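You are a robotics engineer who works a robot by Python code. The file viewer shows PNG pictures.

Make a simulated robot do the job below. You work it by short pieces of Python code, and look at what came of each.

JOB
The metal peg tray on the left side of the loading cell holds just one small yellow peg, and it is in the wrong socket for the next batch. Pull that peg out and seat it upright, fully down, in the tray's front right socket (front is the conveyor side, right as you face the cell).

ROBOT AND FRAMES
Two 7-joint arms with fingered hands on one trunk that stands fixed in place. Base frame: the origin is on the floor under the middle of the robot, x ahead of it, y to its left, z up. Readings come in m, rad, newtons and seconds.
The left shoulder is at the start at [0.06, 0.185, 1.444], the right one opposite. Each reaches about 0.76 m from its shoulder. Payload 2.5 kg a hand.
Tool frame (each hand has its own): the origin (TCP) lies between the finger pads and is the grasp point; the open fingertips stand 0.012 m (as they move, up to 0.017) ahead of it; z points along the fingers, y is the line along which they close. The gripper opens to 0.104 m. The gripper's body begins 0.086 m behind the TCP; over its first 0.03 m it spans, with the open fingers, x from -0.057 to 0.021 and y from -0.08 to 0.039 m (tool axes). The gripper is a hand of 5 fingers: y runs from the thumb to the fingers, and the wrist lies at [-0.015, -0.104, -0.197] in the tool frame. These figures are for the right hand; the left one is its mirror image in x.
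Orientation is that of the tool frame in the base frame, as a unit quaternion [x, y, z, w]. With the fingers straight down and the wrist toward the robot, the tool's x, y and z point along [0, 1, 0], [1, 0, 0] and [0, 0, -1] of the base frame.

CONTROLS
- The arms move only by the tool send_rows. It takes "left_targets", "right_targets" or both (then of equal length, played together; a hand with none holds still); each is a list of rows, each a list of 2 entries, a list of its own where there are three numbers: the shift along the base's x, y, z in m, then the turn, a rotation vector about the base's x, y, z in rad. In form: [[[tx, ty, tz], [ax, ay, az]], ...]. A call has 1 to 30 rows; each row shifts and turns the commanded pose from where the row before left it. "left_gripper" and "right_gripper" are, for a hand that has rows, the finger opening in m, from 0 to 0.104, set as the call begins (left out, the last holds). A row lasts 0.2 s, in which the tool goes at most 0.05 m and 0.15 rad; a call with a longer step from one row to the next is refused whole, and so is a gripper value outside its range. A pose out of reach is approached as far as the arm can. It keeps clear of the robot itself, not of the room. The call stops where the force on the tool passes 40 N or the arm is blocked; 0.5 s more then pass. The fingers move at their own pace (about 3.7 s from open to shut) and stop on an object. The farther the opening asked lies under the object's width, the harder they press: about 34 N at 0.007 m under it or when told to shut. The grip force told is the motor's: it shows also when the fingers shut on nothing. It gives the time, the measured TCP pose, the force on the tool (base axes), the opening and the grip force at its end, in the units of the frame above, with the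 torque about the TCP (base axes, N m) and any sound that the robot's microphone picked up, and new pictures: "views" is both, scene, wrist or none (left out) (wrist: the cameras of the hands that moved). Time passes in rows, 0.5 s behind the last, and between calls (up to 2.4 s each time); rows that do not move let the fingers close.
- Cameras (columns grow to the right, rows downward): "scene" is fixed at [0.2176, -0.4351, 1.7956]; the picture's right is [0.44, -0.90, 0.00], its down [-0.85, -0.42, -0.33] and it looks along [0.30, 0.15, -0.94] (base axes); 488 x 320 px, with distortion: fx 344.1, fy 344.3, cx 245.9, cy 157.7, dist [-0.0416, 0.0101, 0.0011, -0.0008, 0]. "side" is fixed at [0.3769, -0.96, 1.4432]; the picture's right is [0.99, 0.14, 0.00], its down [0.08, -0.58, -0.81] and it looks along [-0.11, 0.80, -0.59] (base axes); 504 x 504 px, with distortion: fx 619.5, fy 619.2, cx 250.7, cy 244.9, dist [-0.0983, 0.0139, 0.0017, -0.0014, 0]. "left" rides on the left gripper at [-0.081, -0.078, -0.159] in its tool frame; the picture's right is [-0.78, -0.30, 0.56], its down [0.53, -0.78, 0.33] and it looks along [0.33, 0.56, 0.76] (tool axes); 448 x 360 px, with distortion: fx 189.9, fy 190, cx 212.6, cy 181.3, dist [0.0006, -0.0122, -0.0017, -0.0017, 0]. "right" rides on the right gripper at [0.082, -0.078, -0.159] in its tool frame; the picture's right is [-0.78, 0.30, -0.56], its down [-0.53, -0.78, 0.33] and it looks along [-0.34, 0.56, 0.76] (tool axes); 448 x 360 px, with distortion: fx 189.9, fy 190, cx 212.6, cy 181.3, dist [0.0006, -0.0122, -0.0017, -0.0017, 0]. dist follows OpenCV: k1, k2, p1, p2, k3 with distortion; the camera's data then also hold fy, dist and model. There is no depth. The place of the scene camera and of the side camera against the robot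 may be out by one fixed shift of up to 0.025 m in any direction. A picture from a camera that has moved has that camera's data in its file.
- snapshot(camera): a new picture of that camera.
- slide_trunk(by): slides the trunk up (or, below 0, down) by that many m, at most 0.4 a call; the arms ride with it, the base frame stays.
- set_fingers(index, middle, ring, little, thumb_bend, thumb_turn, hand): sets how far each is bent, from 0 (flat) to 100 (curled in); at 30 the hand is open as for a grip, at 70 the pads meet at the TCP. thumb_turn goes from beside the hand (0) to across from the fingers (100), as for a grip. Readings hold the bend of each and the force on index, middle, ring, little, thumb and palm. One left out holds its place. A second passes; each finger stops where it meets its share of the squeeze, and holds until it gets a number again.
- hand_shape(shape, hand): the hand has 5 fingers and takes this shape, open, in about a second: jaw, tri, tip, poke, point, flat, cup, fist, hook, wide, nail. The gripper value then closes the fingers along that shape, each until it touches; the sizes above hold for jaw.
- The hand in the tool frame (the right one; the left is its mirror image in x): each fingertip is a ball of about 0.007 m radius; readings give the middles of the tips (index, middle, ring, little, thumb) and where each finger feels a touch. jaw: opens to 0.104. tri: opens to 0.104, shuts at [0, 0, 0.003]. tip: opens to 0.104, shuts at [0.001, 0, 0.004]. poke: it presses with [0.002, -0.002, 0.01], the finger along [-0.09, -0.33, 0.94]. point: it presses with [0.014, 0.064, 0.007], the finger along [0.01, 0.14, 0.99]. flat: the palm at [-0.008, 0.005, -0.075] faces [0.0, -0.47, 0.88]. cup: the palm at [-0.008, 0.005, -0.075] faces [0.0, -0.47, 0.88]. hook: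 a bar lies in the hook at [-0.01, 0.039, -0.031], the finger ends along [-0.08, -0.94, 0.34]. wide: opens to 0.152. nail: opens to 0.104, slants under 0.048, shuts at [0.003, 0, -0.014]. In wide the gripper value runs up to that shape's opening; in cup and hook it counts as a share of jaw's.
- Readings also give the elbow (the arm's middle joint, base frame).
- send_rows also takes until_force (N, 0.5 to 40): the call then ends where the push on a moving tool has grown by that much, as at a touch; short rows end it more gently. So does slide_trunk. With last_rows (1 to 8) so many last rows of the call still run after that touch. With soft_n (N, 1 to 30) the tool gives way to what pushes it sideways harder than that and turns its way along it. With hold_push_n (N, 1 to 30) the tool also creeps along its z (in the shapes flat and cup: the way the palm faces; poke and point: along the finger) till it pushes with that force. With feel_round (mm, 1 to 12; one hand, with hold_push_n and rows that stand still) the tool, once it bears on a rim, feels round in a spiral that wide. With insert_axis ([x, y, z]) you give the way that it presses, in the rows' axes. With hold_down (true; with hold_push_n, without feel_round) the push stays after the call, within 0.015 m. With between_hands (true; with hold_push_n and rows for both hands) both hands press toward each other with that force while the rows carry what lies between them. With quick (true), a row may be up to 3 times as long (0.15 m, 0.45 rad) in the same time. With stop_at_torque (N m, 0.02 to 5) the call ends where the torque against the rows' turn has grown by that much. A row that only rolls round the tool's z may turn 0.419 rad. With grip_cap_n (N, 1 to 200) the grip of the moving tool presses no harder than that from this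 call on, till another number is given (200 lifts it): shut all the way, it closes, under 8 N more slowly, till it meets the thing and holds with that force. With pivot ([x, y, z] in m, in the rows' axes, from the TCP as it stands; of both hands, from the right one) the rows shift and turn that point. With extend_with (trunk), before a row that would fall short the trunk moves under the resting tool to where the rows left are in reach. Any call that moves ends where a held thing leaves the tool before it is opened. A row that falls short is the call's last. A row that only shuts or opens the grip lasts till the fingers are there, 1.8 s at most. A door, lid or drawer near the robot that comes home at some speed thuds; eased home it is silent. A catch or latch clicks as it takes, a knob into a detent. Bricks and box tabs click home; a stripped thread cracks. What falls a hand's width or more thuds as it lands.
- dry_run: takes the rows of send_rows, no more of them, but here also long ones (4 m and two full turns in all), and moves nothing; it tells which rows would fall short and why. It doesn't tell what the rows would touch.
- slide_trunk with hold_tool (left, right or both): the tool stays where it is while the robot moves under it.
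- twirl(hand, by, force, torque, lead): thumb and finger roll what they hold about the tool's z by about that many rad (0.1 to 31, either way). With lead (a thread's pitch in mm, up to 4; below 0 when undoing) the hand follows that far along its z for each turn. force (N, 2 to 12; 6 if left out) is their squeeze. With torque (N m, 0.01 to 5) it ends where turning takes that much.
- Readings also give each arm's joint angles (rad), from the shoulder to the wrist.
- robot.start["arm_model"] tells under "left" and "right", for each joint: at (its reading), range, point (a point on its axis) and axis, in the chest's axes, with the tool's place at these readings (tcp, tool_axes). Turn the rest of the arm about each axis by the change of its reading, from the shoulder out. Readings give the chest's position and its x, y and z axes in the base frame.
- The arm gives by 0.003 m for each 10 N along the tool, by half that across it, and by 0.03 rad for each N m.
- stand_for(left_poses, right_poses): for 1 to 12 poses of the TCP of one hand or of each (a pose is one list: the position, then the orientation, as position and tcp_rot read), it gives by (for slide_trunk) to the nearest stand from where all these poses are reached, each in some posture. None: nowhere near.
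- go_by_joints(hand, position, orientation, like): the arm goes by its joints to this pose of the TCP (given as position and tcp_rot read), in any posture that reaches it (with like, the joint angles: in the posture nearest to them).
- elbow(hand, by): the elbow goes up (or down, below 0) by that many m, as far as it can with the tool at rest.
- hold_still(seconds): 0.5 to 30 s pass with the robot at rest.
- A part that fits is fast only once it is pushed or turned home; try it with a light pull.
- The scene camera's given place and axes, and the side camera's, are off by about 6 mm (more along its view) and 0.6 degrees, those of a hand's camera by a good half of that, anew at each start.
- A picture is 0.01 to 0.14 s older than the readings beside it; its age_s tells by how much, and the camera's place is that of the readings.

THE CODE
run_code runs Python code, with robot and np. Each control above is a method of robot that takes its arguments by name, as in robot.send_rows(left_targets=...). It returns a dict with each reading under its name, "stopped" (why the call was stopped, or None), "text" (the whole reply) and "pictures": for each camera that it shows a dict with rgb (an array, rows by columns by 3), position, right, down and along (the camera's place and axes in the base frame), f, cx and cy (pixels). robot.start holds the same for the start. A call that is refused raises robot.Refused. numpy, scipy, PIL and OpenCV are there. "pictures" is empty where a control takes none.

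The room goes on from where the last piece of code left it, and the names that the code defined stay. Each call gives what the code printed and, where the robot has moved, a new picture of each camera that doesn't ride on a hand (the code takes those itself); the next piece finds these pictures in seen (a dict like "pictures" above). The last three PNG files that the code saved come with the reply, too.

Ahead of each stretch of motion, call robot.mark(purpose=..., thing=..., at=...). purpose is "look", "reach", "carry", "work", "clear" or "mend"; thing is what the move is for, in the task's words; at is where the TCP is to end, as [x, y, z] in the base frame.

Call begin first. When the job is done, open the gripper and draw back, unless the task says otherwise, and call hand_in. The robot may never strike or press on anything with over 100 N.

Request:
begin()

```text
The code runs in /workdir/runs/start0.
clock: 0.0
left_position: [0.531, -0.0202, 1.1959]
left_tcp_rot: [0.707, 0.707, 0.0, 0.0]
left_ft_force: [-0.3, -1.6, -0.4]
left_moment: [-0.01, 0.0, -0.01]
left_grip_width: 0.1036
left_grip_force: 0.0
left_shape: jaw
left_bend: [30.0, 30.0, 30.0, 30.0, 30.0, 97.0]
left_finger forces: [0.0, 0.0, 0.0, 0.0, 0.1, 0.0]
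left_fingertips: [[-0.006, 0.0576, 0.003], [0.0104, 0.06, 0.0025], [0.0287, 0.0598, -0.0001], [0.0429, 0.0569, -0.0188], [0.0002, -0.0589, 0.0024]]
left_joint angles: [1.19, 0.218, -1.246, 1.496, 0.585, -1.497, 1.14]
left_elbow: [0.3123, 0.225, 1.3509]
right_position: [0.328, -0.3759, 1.1411]
right_tcp_rot: [0.707, 0.707, 0.0, -0.001]
right_ft_force: [0.7, 0.6, 0.4]
right_moment: [0.02, 0.05, -0.03]
right_grip_width: 0.1036
right_grip_force: 0.0
right_shape: jaw
right_bend: [30.0, 30.0, 30.0, 30.0, 30.0, 97.0]
right_finger forces: [0.0, 0.0, 0.1, 0.0, 0.0, 0.1]
right_fingertips: [[0.0067, 0.0581, 0.0026], [-0.0114, 0.0589, 0.0039], [-0.0273, 0.0589, -0.0001], [-0.0425, 0.0573, -0.0192], [-0.0004, -0.059, 0.0025]]
right_joint angles: [-0.274, 2.147, -0.709, 2.166, -0.489, -0.286, 2.473]
right_elbow: [0.1159, -0.4154, 1.5727]
trunk travel left (down, up): [-0.839, 0.101]
chest position: [0.0004, 0.0006, 1.4441]
chest axes: [[1.0, 0.0002, 0.0], [-0.0002, 1.0, 0.0], [0.0, 0.0, 1.0]]
at 0 s; pictures: scene, side
```

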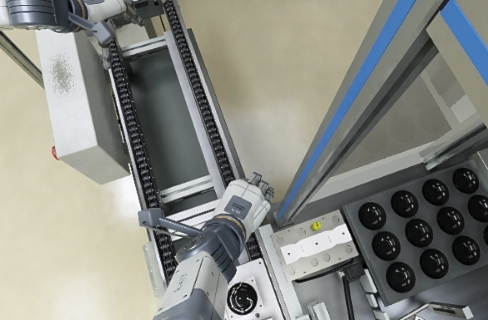

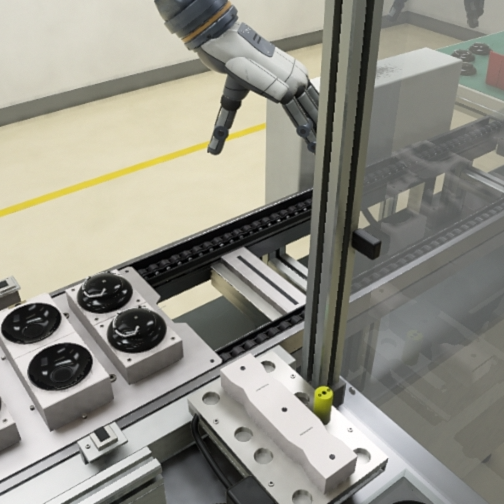

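```python
from PIL import Image
import cv2
print(robot.start.keys())
P=robot.start['pictures']
for k,v in P.items():
    print(k,{a:(b if a!='rgb' else b.shape) for a,b in v.items()})
def sv(rgb,name,box=None,s=3):
    im=Image.fromarray(rgb)
    if box: im=im.crop(box)
    im=im.resize((int(im.width*s),int(im.height*s)),Image.BICUBIC); im.save(name)
sv(P['scene']['rgb'],'a.png',(250,180,400,320),7)
sv(P['side']['rgb'],'b.png',(170,324,410,504),5)
r=robot.snapshot(camera='right')
print(r.keys())
sv(r['pictures']['right']['rgb'],'c.png',None,2.5)
print(robot.start['arm_model'])
```

```text
dict_keys(['stopped', 'text', 'clock', 'left_position', 'left_tcp_rot', 'left_ft_force', 'left_moment', 'left_grip_width', 'left_grip_force', 'left_shape', 'left_bend', 'left_finger forces', 'left_fingertips', 'left_joint angles', 'left_elbow', 'right_position', 'right_tcp_rot', 'right_ft_force', 'right_moment', 'right_grip_width', 'right_grip_force', 'right_shape', 'right_bend', 'right_finger forces', 'right_fingertips', 'right_joint angles', 'right_elbow', 'trunk travel left (down, up)', 'chest position', 'chest axes', 'pictures', 'arm_model'])
scene {'position': array([ 0.2176, -0.4351,  1.7956]), 'right': array([ 0.4398, -0.8981,  0.    ]), 'down': array([-0.8476, -0.4151, -0.3306]), 'along': array([ 0.2969,  0.1454, -0.9438]), 'f': 344.1, 'cx': 245.9, 'cy': 157.7, 'fy': 344.3, 'dist': array([-0.0416,  0.0101,  0.0011, -0.0008,  0.    ]), 'model': 'radial', 'age_s': 0.048, 'rgb': (320, 488, 3)}
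right {'position': array([ 0.2506, -0.2953,  1.3   ]), 'right': array([ 0.2975, -0.7762,  0.556 ]), 'down': array([-0.7769, -0.5353, -0.3315]), 'along': array([ 0.555 , -0.3333, -0.7623]), 'f': 189.9, 'cx': 212.6, 'cy': 181.3, 'fy': 190.0, 'dist': array([ 0.0006, -0.0122, -0.0017, -0.0017,  0.    ]), 'model': 'radial', 'age_s': 0.032, 'rgb': (360, 448, 3)}
left {'position': array([ 0.4538, -0.1016,  1.3543]), 'right': array([-0.2956, -0.7763, -0.5568]), 'down': array([-0.7773,  0.5343, -0.3323]), 'along': array([ 0.5555,  0.3345, -0.7613]), 'f': 189.9, 'cx': 212.6, 'cy': 181.3, 'fy': 190.0, 'dist': array([ 0.0006, -0.0122, -0.0017, -0.0017,  0.    ]), 'model': 'radial', 'age_s': 0.051, 'rgb': (360, 448, 3)}
side {'position': array([ 0.3769, -0.96  ,  1.4432]), 'right': array([0.99 , 0.141, 0.   ]), 'down': array([ 0.0831, -0.5833, -0.808 ]), 'along': array([-0.114 ,  0.7999, -0.5892]), 'f': 619.5, 'cx': 250.7, 'cy': 244.9, 'fy': 619.2, 'dist': array([-0.0983,  0.0139,  0.0017, -0.0014,  0.    ]), 'model': 'radial', 'age_s': 0.037, 'rgb': (504, 504, 3)}
dict_keys(['stopped', 'text', 'taken', 'pictures'])
{'left': {'at': [1.19049, 0.21817, -1.24547, 1.49487, 0.58434, -1.49802, 1.13987], 'range': [[-1.15192, 2.96706], [-0.40143, 2.56563], [-2.56563, 2.56563], [0.03491, 2.51327], [-2.86234, 2.86234], [-2.00713, 2.00713], [-3.00197, 3.00197]], 'point': [[0.06, 0.1262, 0.0], [0.06, 0.185, 0.0], [0.1334, 0.2025, -0.0294], [0.3109, 0.2249, -0.0934], [0.3599, 0.1552, -0.085], [0.4265, -0.0049, -0.0509], [0.4596, -0.0049, -0.0948]], 'axis': [[0.0, -1.0, 0.0], [0.3712, 0.0, 0.9286], [-0.9066, -0.2164, 0.3624], [-0.2875, -0.3121, -0.9055], [-0.3769, 0.906, -0.1926], [-0.7256, -0.418, -0.5466], [-0.6017, -0.0002, 0.7987]], 'slides': [False, False, False, False, False, False, False],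 'tcp': [0.531, -0.0199, -0.2482], 'tool_axes': [[-0.0003, 1.0, -0.0001], [1.0, 0.0003, -0.0002], [-0.0002, -0.0001, -1.0]]}, 'right': {'at': [-0.27419, 2.1471, -0.70878, 2.1656, -0.48904, -0.28606, 2.47313], 'range': [[-1.15192, 2.96706], [-0.40143, 2.56563], [-2.56563, 2.56563], [0.03491, 2.51327], [-2.86234, 2.86234], [-2.00713, 2.00713], [-3.00197, 3.00197]], 'point': [[0.06, -0.1262, 0.0], [0.06, -0.185, 0.0], [0.0719, -0.2529, 0.0425], [0.1115, -0.4185, 0.127], [0.1537, -0.4217, 0.0527], [0.2245, -0.3906, -0.1063], [0.2576, -0.3905, -0.1503]], 'axis': [[0.0, -1.0, 0.0], [-0.9626, 0.0, 0.2708], [0.1475, -0.8385, 0.5245], [0.799, 0.4136, 0.4365], [0.4002, 0.1761, -0.8994], [0.4945, 0.7847, 0.3737], [0.6016, 0.0013, -0.7988]], 'slides': [False, False, False, False, False, False, False], 'tcp': [0.3289, -0.3753, -0.3036], 'tool_axes': [[-0.0008, 1.0, 0.001], [1.0, 0.0008, -0.0003], [-0.0003, 0.001, -1.0]]}}
at 0 s; pictures: a.png, b.png, c.png
```

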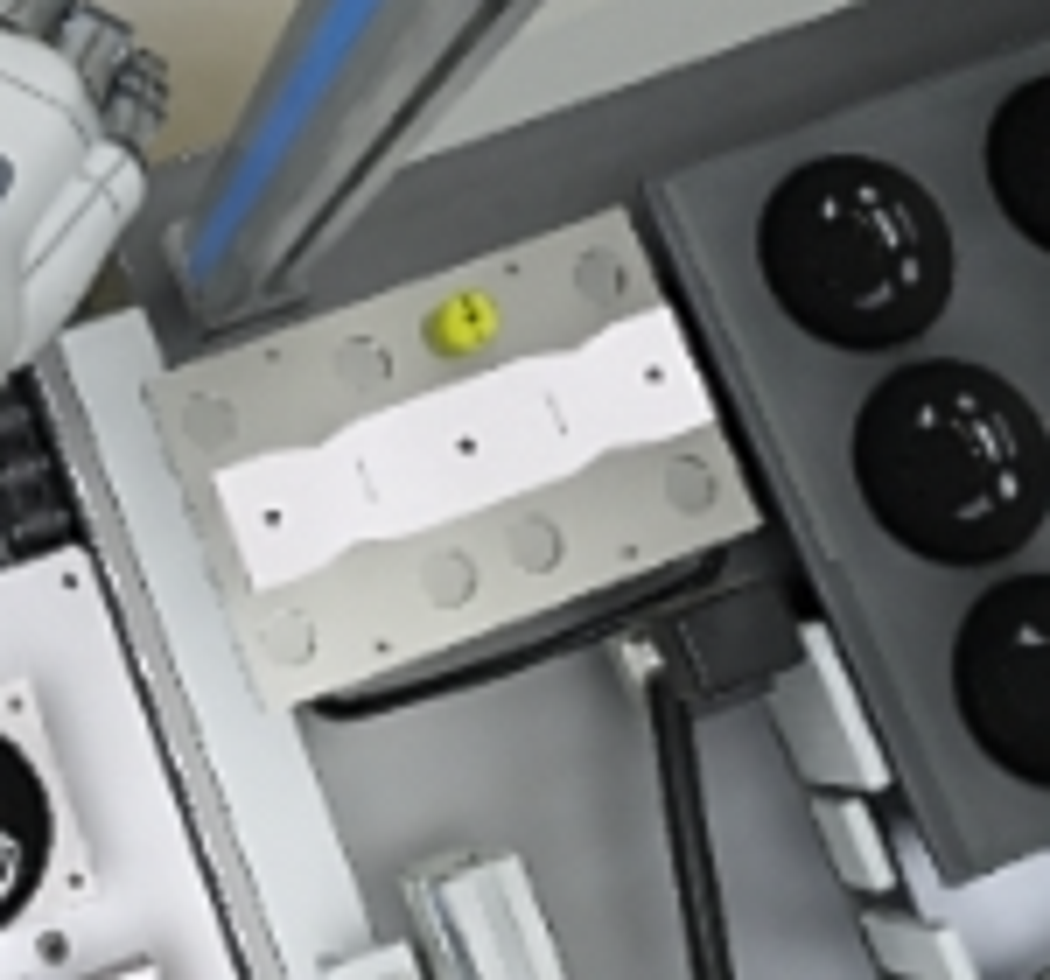

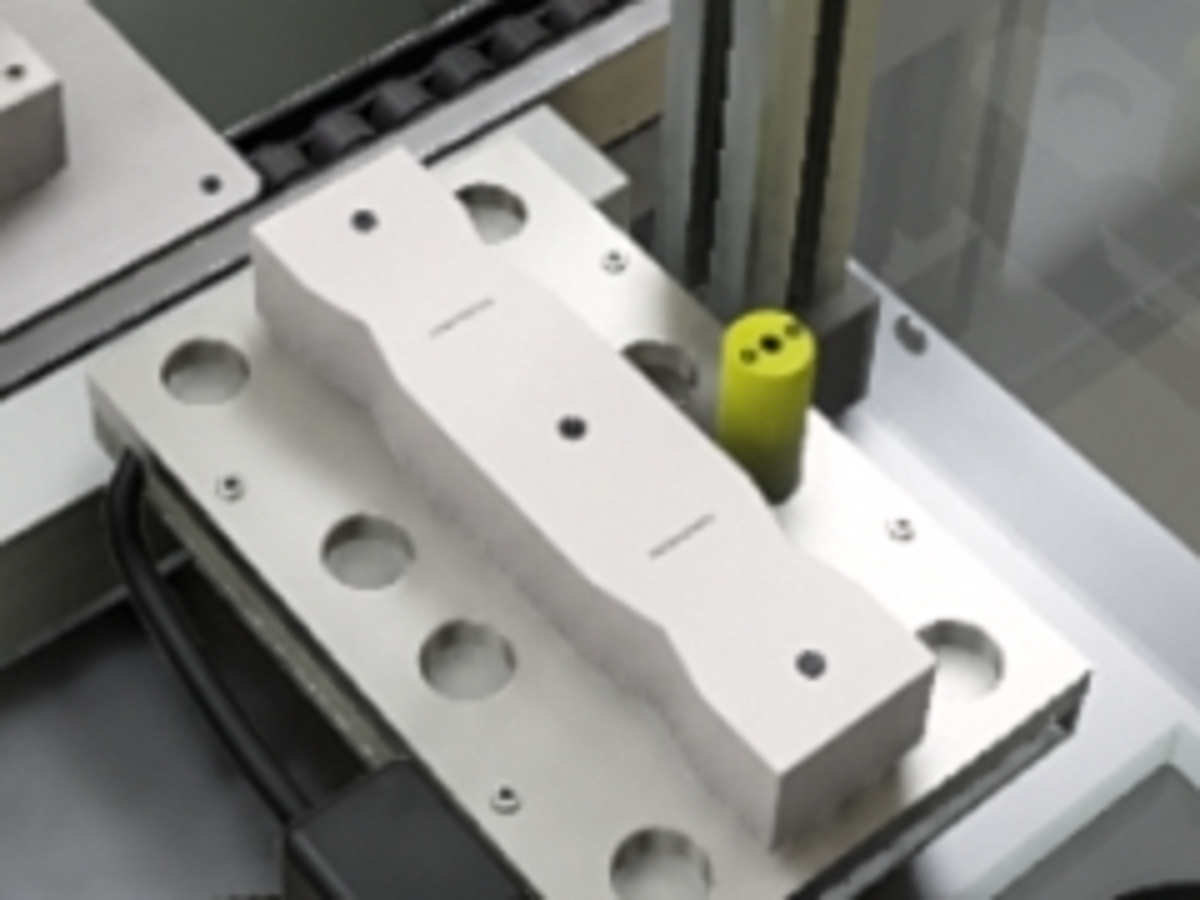

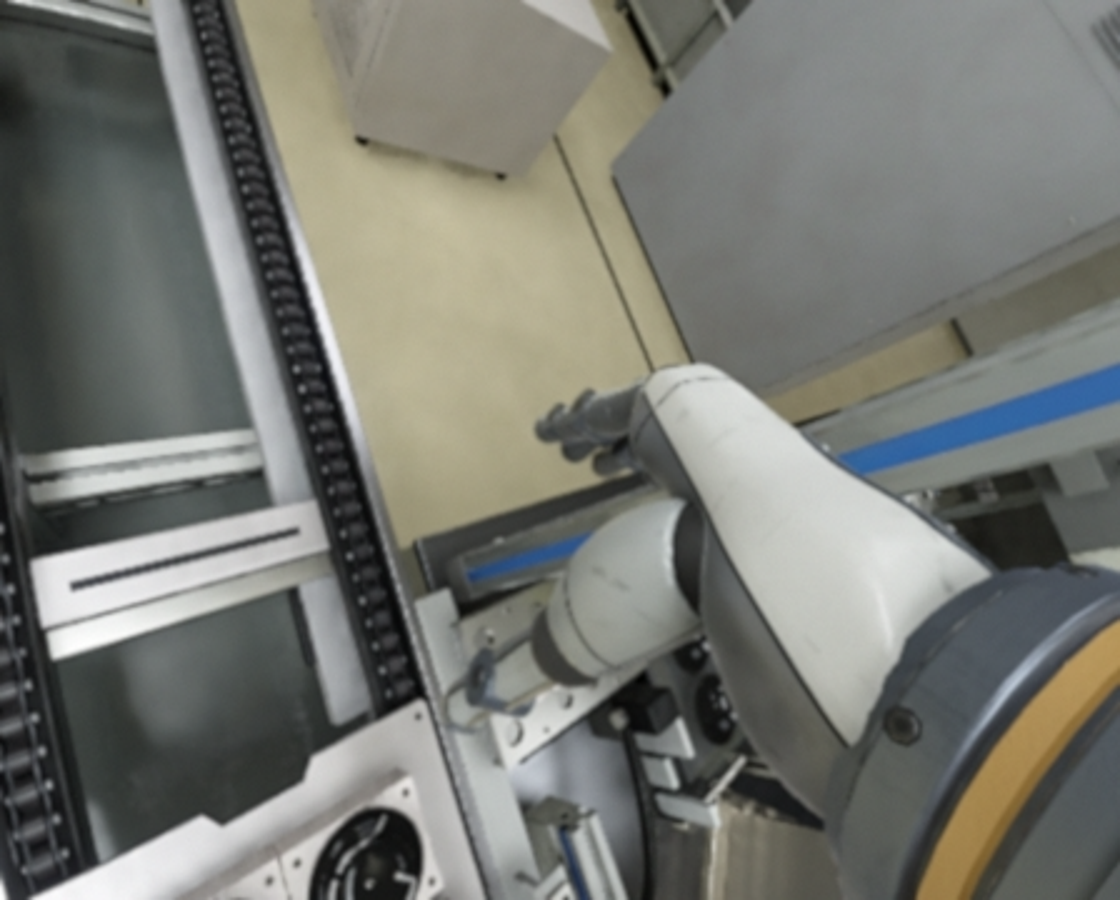

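```python
from scipy.spatial.transform import Rotation as Rot
def K(c): return np.array([[c['f'],0,c['cx']],[0,c['fy'],c['cy']],[0,0,1.]])
def Rc(c): return np.array([c['right'],c['down'],c['along']])
def ray(c,uv):
    p=cv2.undistortPoints(np.array([[uv]],float),K(c),np.array(c['dist'],float))[0,0]
    d=Rc(c).T@np.array([p[0],p[1],1]); return np.array(c['position']),d/np.linalg.norm(d)
def proj(c,X):
    X=np.atleast_2d(np.array(X,float)); Y=(X-c['position'])@Rc(c).T
    return cv2.projectPoints(Y,np.zeros(3),np.zeros(3),K(c),np.array(c['dist'],float))[0][:,0]
def tri(obs):
    A=np.zeros((3,3));b=np.zeros(3);rs=[ray(c,uv) for c,uv in obs]
    for o,d in rs:
        M=np.eye(3)-np.outer(d,d);A+=M;b+=M@o
    X=np.linalg.solve(A,b)
    return X,[np.linalg.norm(np.cross(X-o,d)) for o,d in rs]
def onz(c,uv,z):
    o,d=ray(c,uv);return o+d*(z-o[2])/d[2]
def ca(u,v): return (250+u/7-.5,180+v/7-.5)
def cb(u,v): return (170+u/5-.5,324+v/5-.5)
pts={'FR':((289,636),(205,371)),'R2':((449,577),(367,550)),'R3':((536,542),(467,659)),'R4':((690,484),(660,870)),
'FL':((209,419),(487,212)),'L2':((364,362),(655,372)),'L4':((601,275),(957,659)),'pegtop':((469,317),(770,343)),
'b1':((272,517),(364,220)),'b2':((466,445),(571,427)),'b3':((654,374),(811,663)),
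'cBL':((622,207),(1090,671)),'cFR':((272,713),(87,368)),'barFR':((257,591),(252,230)),'barFL':((215,473),(402,147)),'barBL':((668,307),(936,660)),'barBR':((716,420),(781,776)),
's1':((381,646),(230,487)),'s2':((629,551),(506,797)),'s3':((272,355),(614,260)),'s4':((512,268),(901,527))}
X={}
for k,(a,b) in pts.items():
    X[k],e=tri([(P['scene'],ca(*a)),(P['side'],cb(*b))]);print(k,X[k].round(4),np.round(e,4))
sv(P['scene']['rgb'],'a.png',None,2.5)
sv(P['side']['rgb'],'b.png',None,2.2)
sv(P['left']['rgb'],'c.png',None,2.5)
```

```text
FR [ 0.2763 -0.5274  0.9164] [0.005 0.005]
R2 [ 0.3186 -0.5697  0.9177] [0.0053 0.0053]
R3 [ 0.3425 -0.5928  0.9178] [0.0057 0.0057]
R4 [ 0.3844 -0.6346  0.9187] [0.0059 0.0059]
FL [ 0.3314 -0.4715  0.9154] [0.0054 0.0054]
L2 [ 0.3737 -0.5134  0.9161] [0.0058 0.0058]
L4 [ 0.4398 -0.5788  0.9166] [0.0063 0.0063]
pegtop [ 0.3967 -0.5364  0.956 ] [0.0056 0.0056]
b1 [ 0.3076 -0.5034  0.9432] [0.0049 0.0049]
b2 [ 0.3582 -0.5539  0.9444] [0.0055 0.0055]
b3 [ 0.4089 -0.6037  0.9448] [0.0058 0.0058]
cBL [ 0.4668 -0.5769  0.9147] [0.0066 0.0066]
cFR [ 0.2509 -0.5321  0.9184] [0.0045 0.0045]
barFR [ 0.2836 -0.5088  0.9421] [0.0045 0.0045]
barFL [ 0.3125 -0.4798  0.9422] [0.0049 0.0049]
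barBL [ 0.4326 -0.5997  0.9446] [0.0061 0.0061]
barBR [ 0.4041 -0.6289  0.9448] [0.0053 0.0053]
s1 [ 0.2874 -0.5575  0.9168] [0.0049 0.0049]
s2 [ 0.3538 -0.6233  0.919 ] [0.0056 0.0056]
s3 [ 0.3617 -0.4825  0.916 ] [0.0056 0.0056]
s4 [ 0.4279 -0.5484  0.9173] [0.0062 0.0062]
at 0 s; pictures: a.png, b.png, c.png
```

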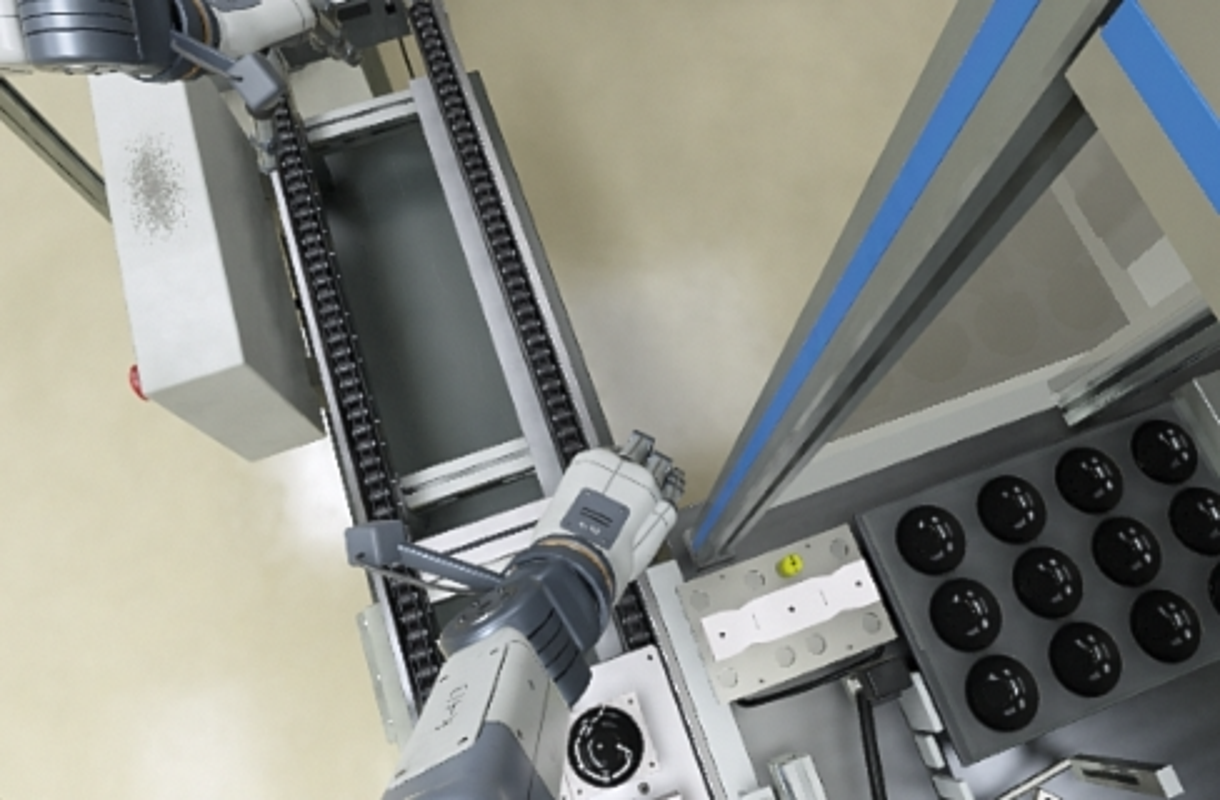

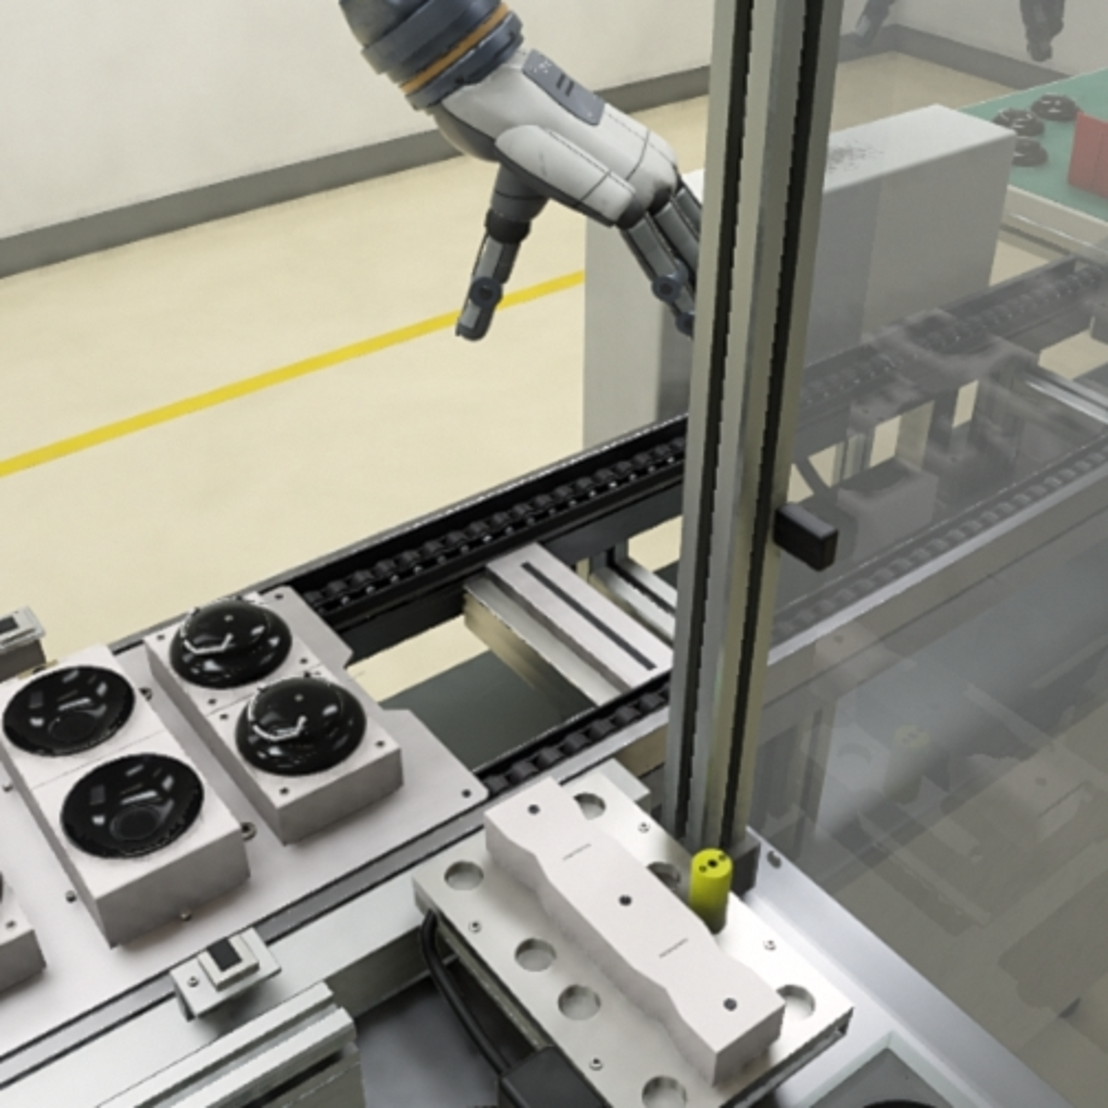

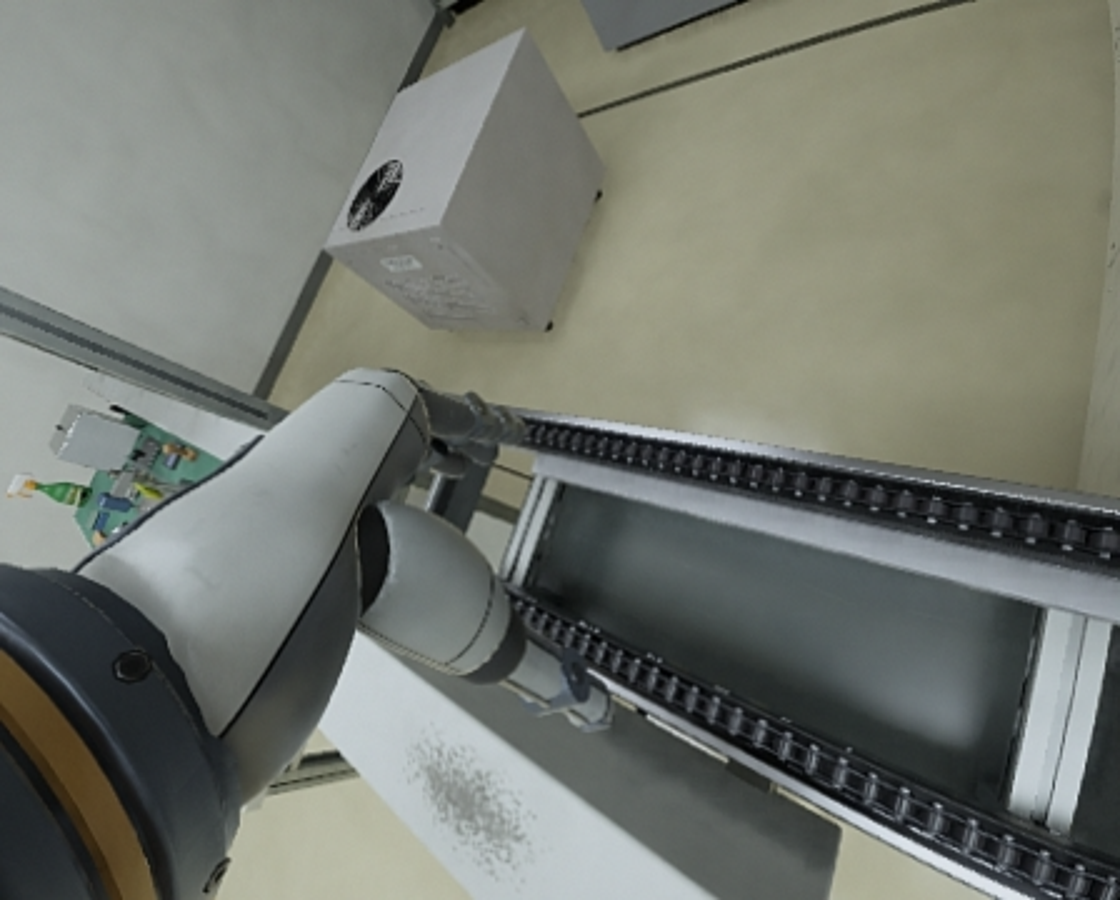

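```python
def snap(cam,n=6):
    ims=[]
    for i in range(n):
        c=robot.snapshot(camera=cam)['pictures'][cam]; ims.append(c['rgb'].astype(float))
    c=dict(c); print(cam,'noise',np.std(np.array(ims),axis=0).mean())
    c['rgb']=np.clip(np.mean(ims,0),0,255).round().astype(np.uint8); return c
S0=snap('scene');D0=snap('side');W0=snap('right')
from PIL import ImageDraw
def zoom(c,name,box,s,marks=None,grid=10,gamma=1):
    rgb=c['rgb']
    if gamma!=1: rgb=(255*(rgb/255.)**gamma).astype(np.uint8)
    im=Image.fromarray(rgb).crop(box); im=im.resize((im.width*s,im.height*s),Image.LANCZOS)
    d=ImageDraw.Draw(im)
    if grid:
        for u in range((box[0]//grid+1)*grid,box[2],grid):
            x=(u-box[0]+.5)*s; d.line([(x,0),(x,8)],fill=(255,0,0)); d.text((x+2,8),str(u),fill=(255,0,0))
        for v in range((box[1]//grid+1)*grid,box[3],grid):
            y=(v-box[1]+.5)*s; d.line([(0,y),(8,y)],fill=(255,0,0)); d.text((10,y-5),str(v),fill=(255,0,0))
    if marks is not None:
        for u,v in marks:
            x=(u-box[0]+.5)*s;y=(v-box[1]+.5)*s; d.ellipse([x-1.5,y-1.5,x+1.5,y+1.5],fill=(255,0,0))
    im.save(name)
def tips(r):
    return np.array(r['right_position'])+Rot.from_quat(r['right_tcp_rot']).apply(np.array(r['right_fingertips']))
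T0=tips(robot.start); M=np.vstack([T0,W0['position']])
zoom(S0,'a.png',(130,150,330,290),6,proj(S0,M))
zoom(D0,'b.png',(150,0,400,280),4,proj(D0,M))
zoom(W0,'c.png',(110,140,330,360),5,proj(W0,T0))
```

```text
scene noise 0.6639917643890773
side noise 0.6717883157240095
right noise 4.498012865296231
at 0 s; pictures: a.png, b.png, c.png
```

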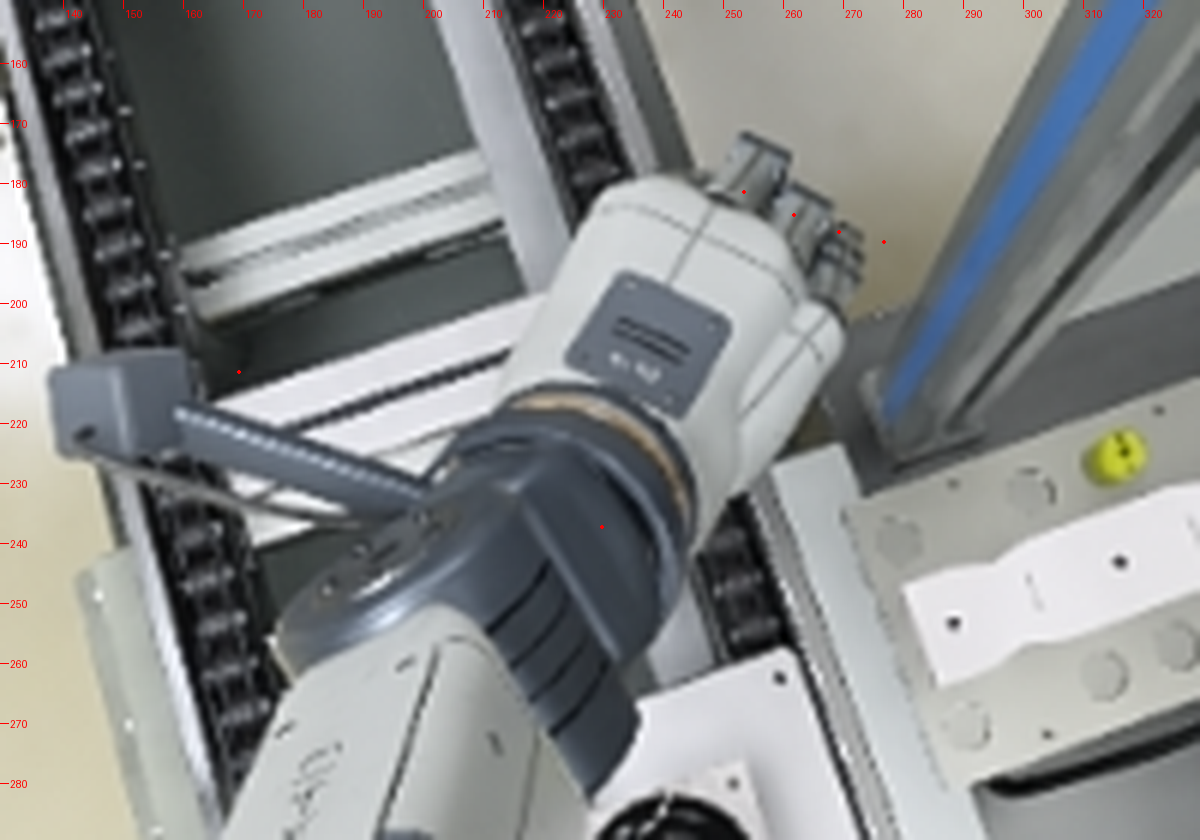

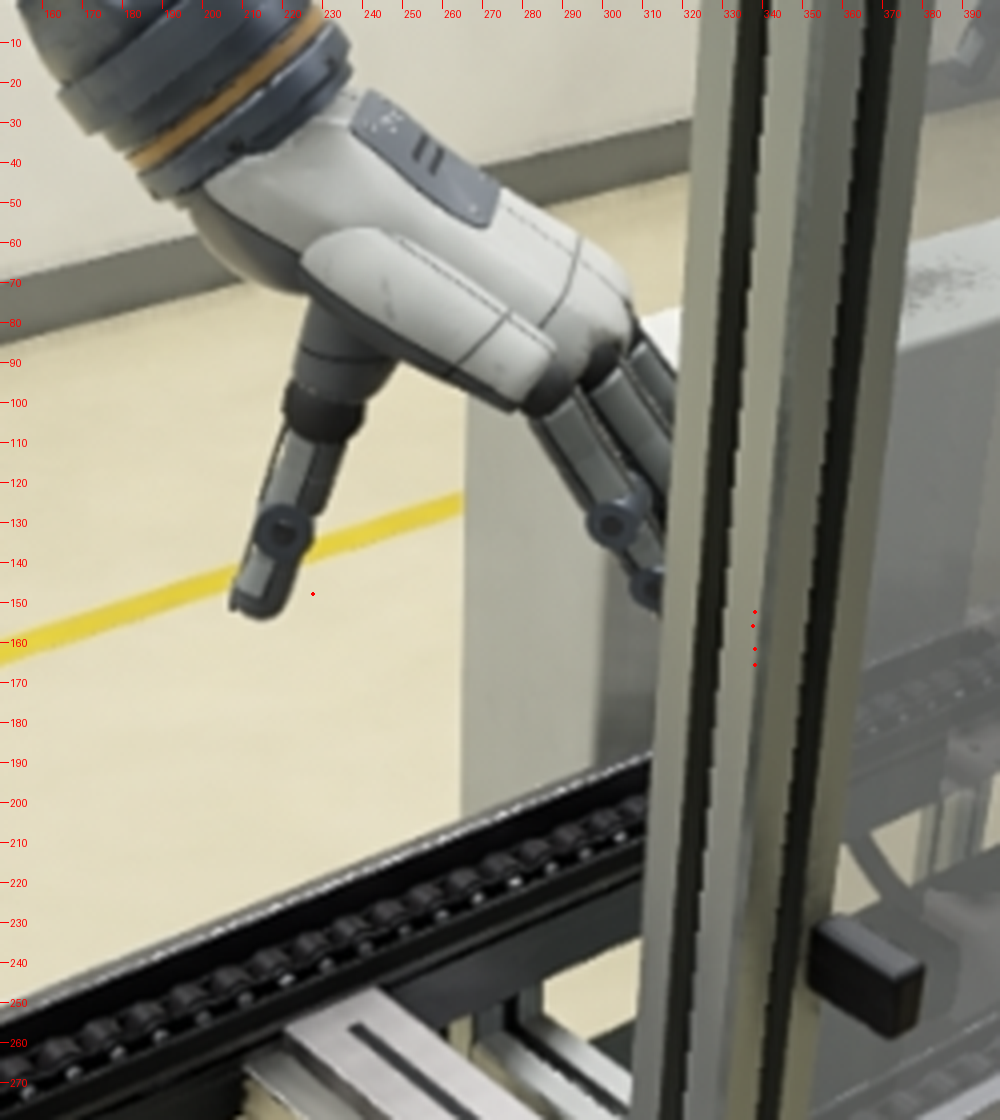

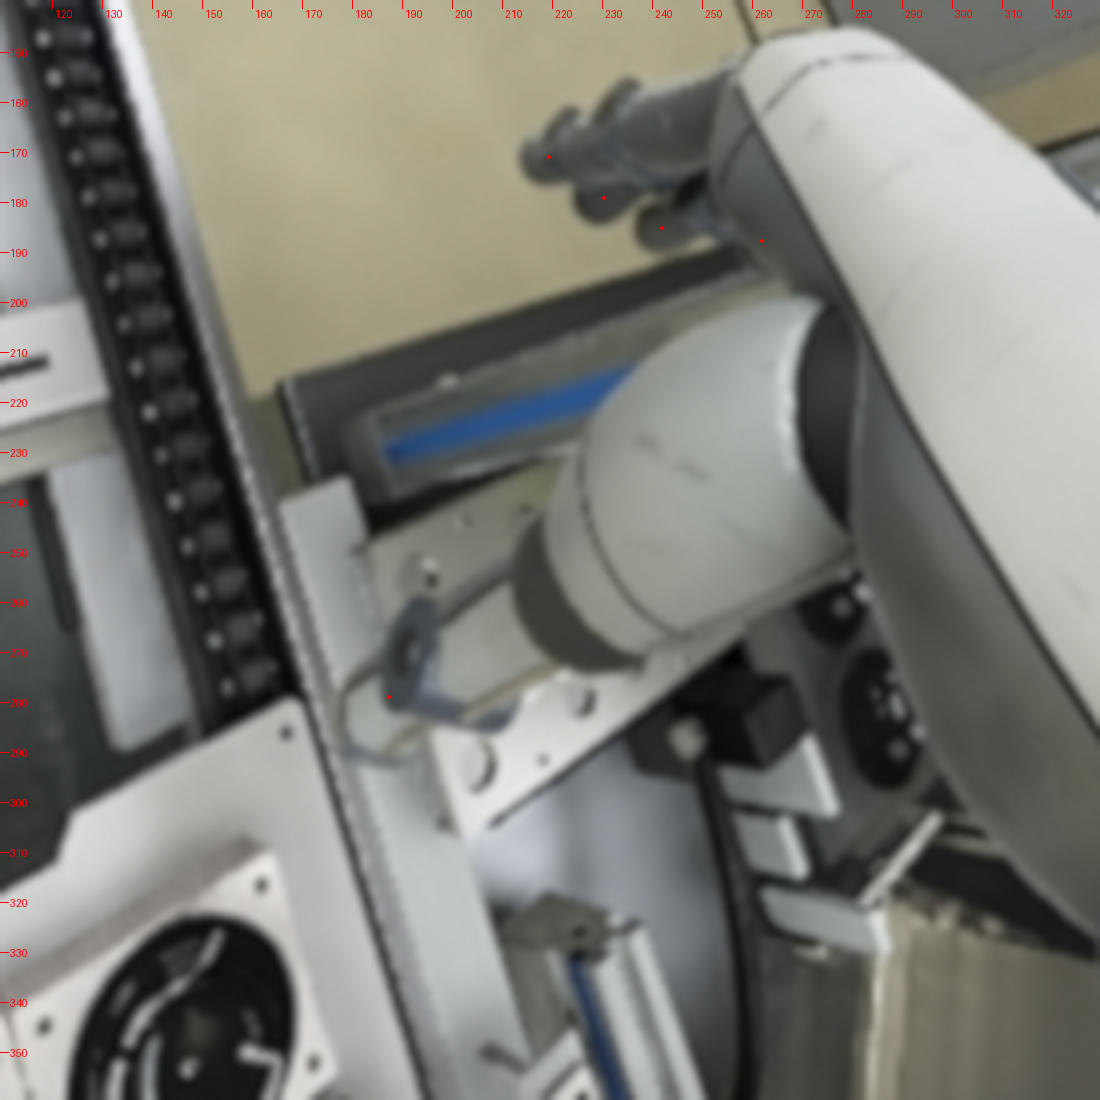

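```python
zoom(S0,'a.png',(262,198,372,288),11,grid=5)
zoom(D0,'b.png',(180,330,300,440),10,grid=5)
zoom(D0,'c.png',(280,350,400,504),8,grid=5)
for i in range(3):
    c=robot.snapshot(camera='right')['pictures']['right'];print(c['position'],c['along'],c['rgb'].mean())
```

```text
[ 0.2506 -0.2953  1.3   ] [ 0.555  -0.3333 -0.7623] 112.82339616402116
[ 0.2506 -0.2953  1.3   ] [ 0.555  -0.3333 -0.7623] 128.63417452050265
[ 0.2506 -0.2953  1.3   ] [ 0.555  -0.3333 -0.7623] 123.45473916997355
at 0 s; pictures: a.png, b.png, c.png
```

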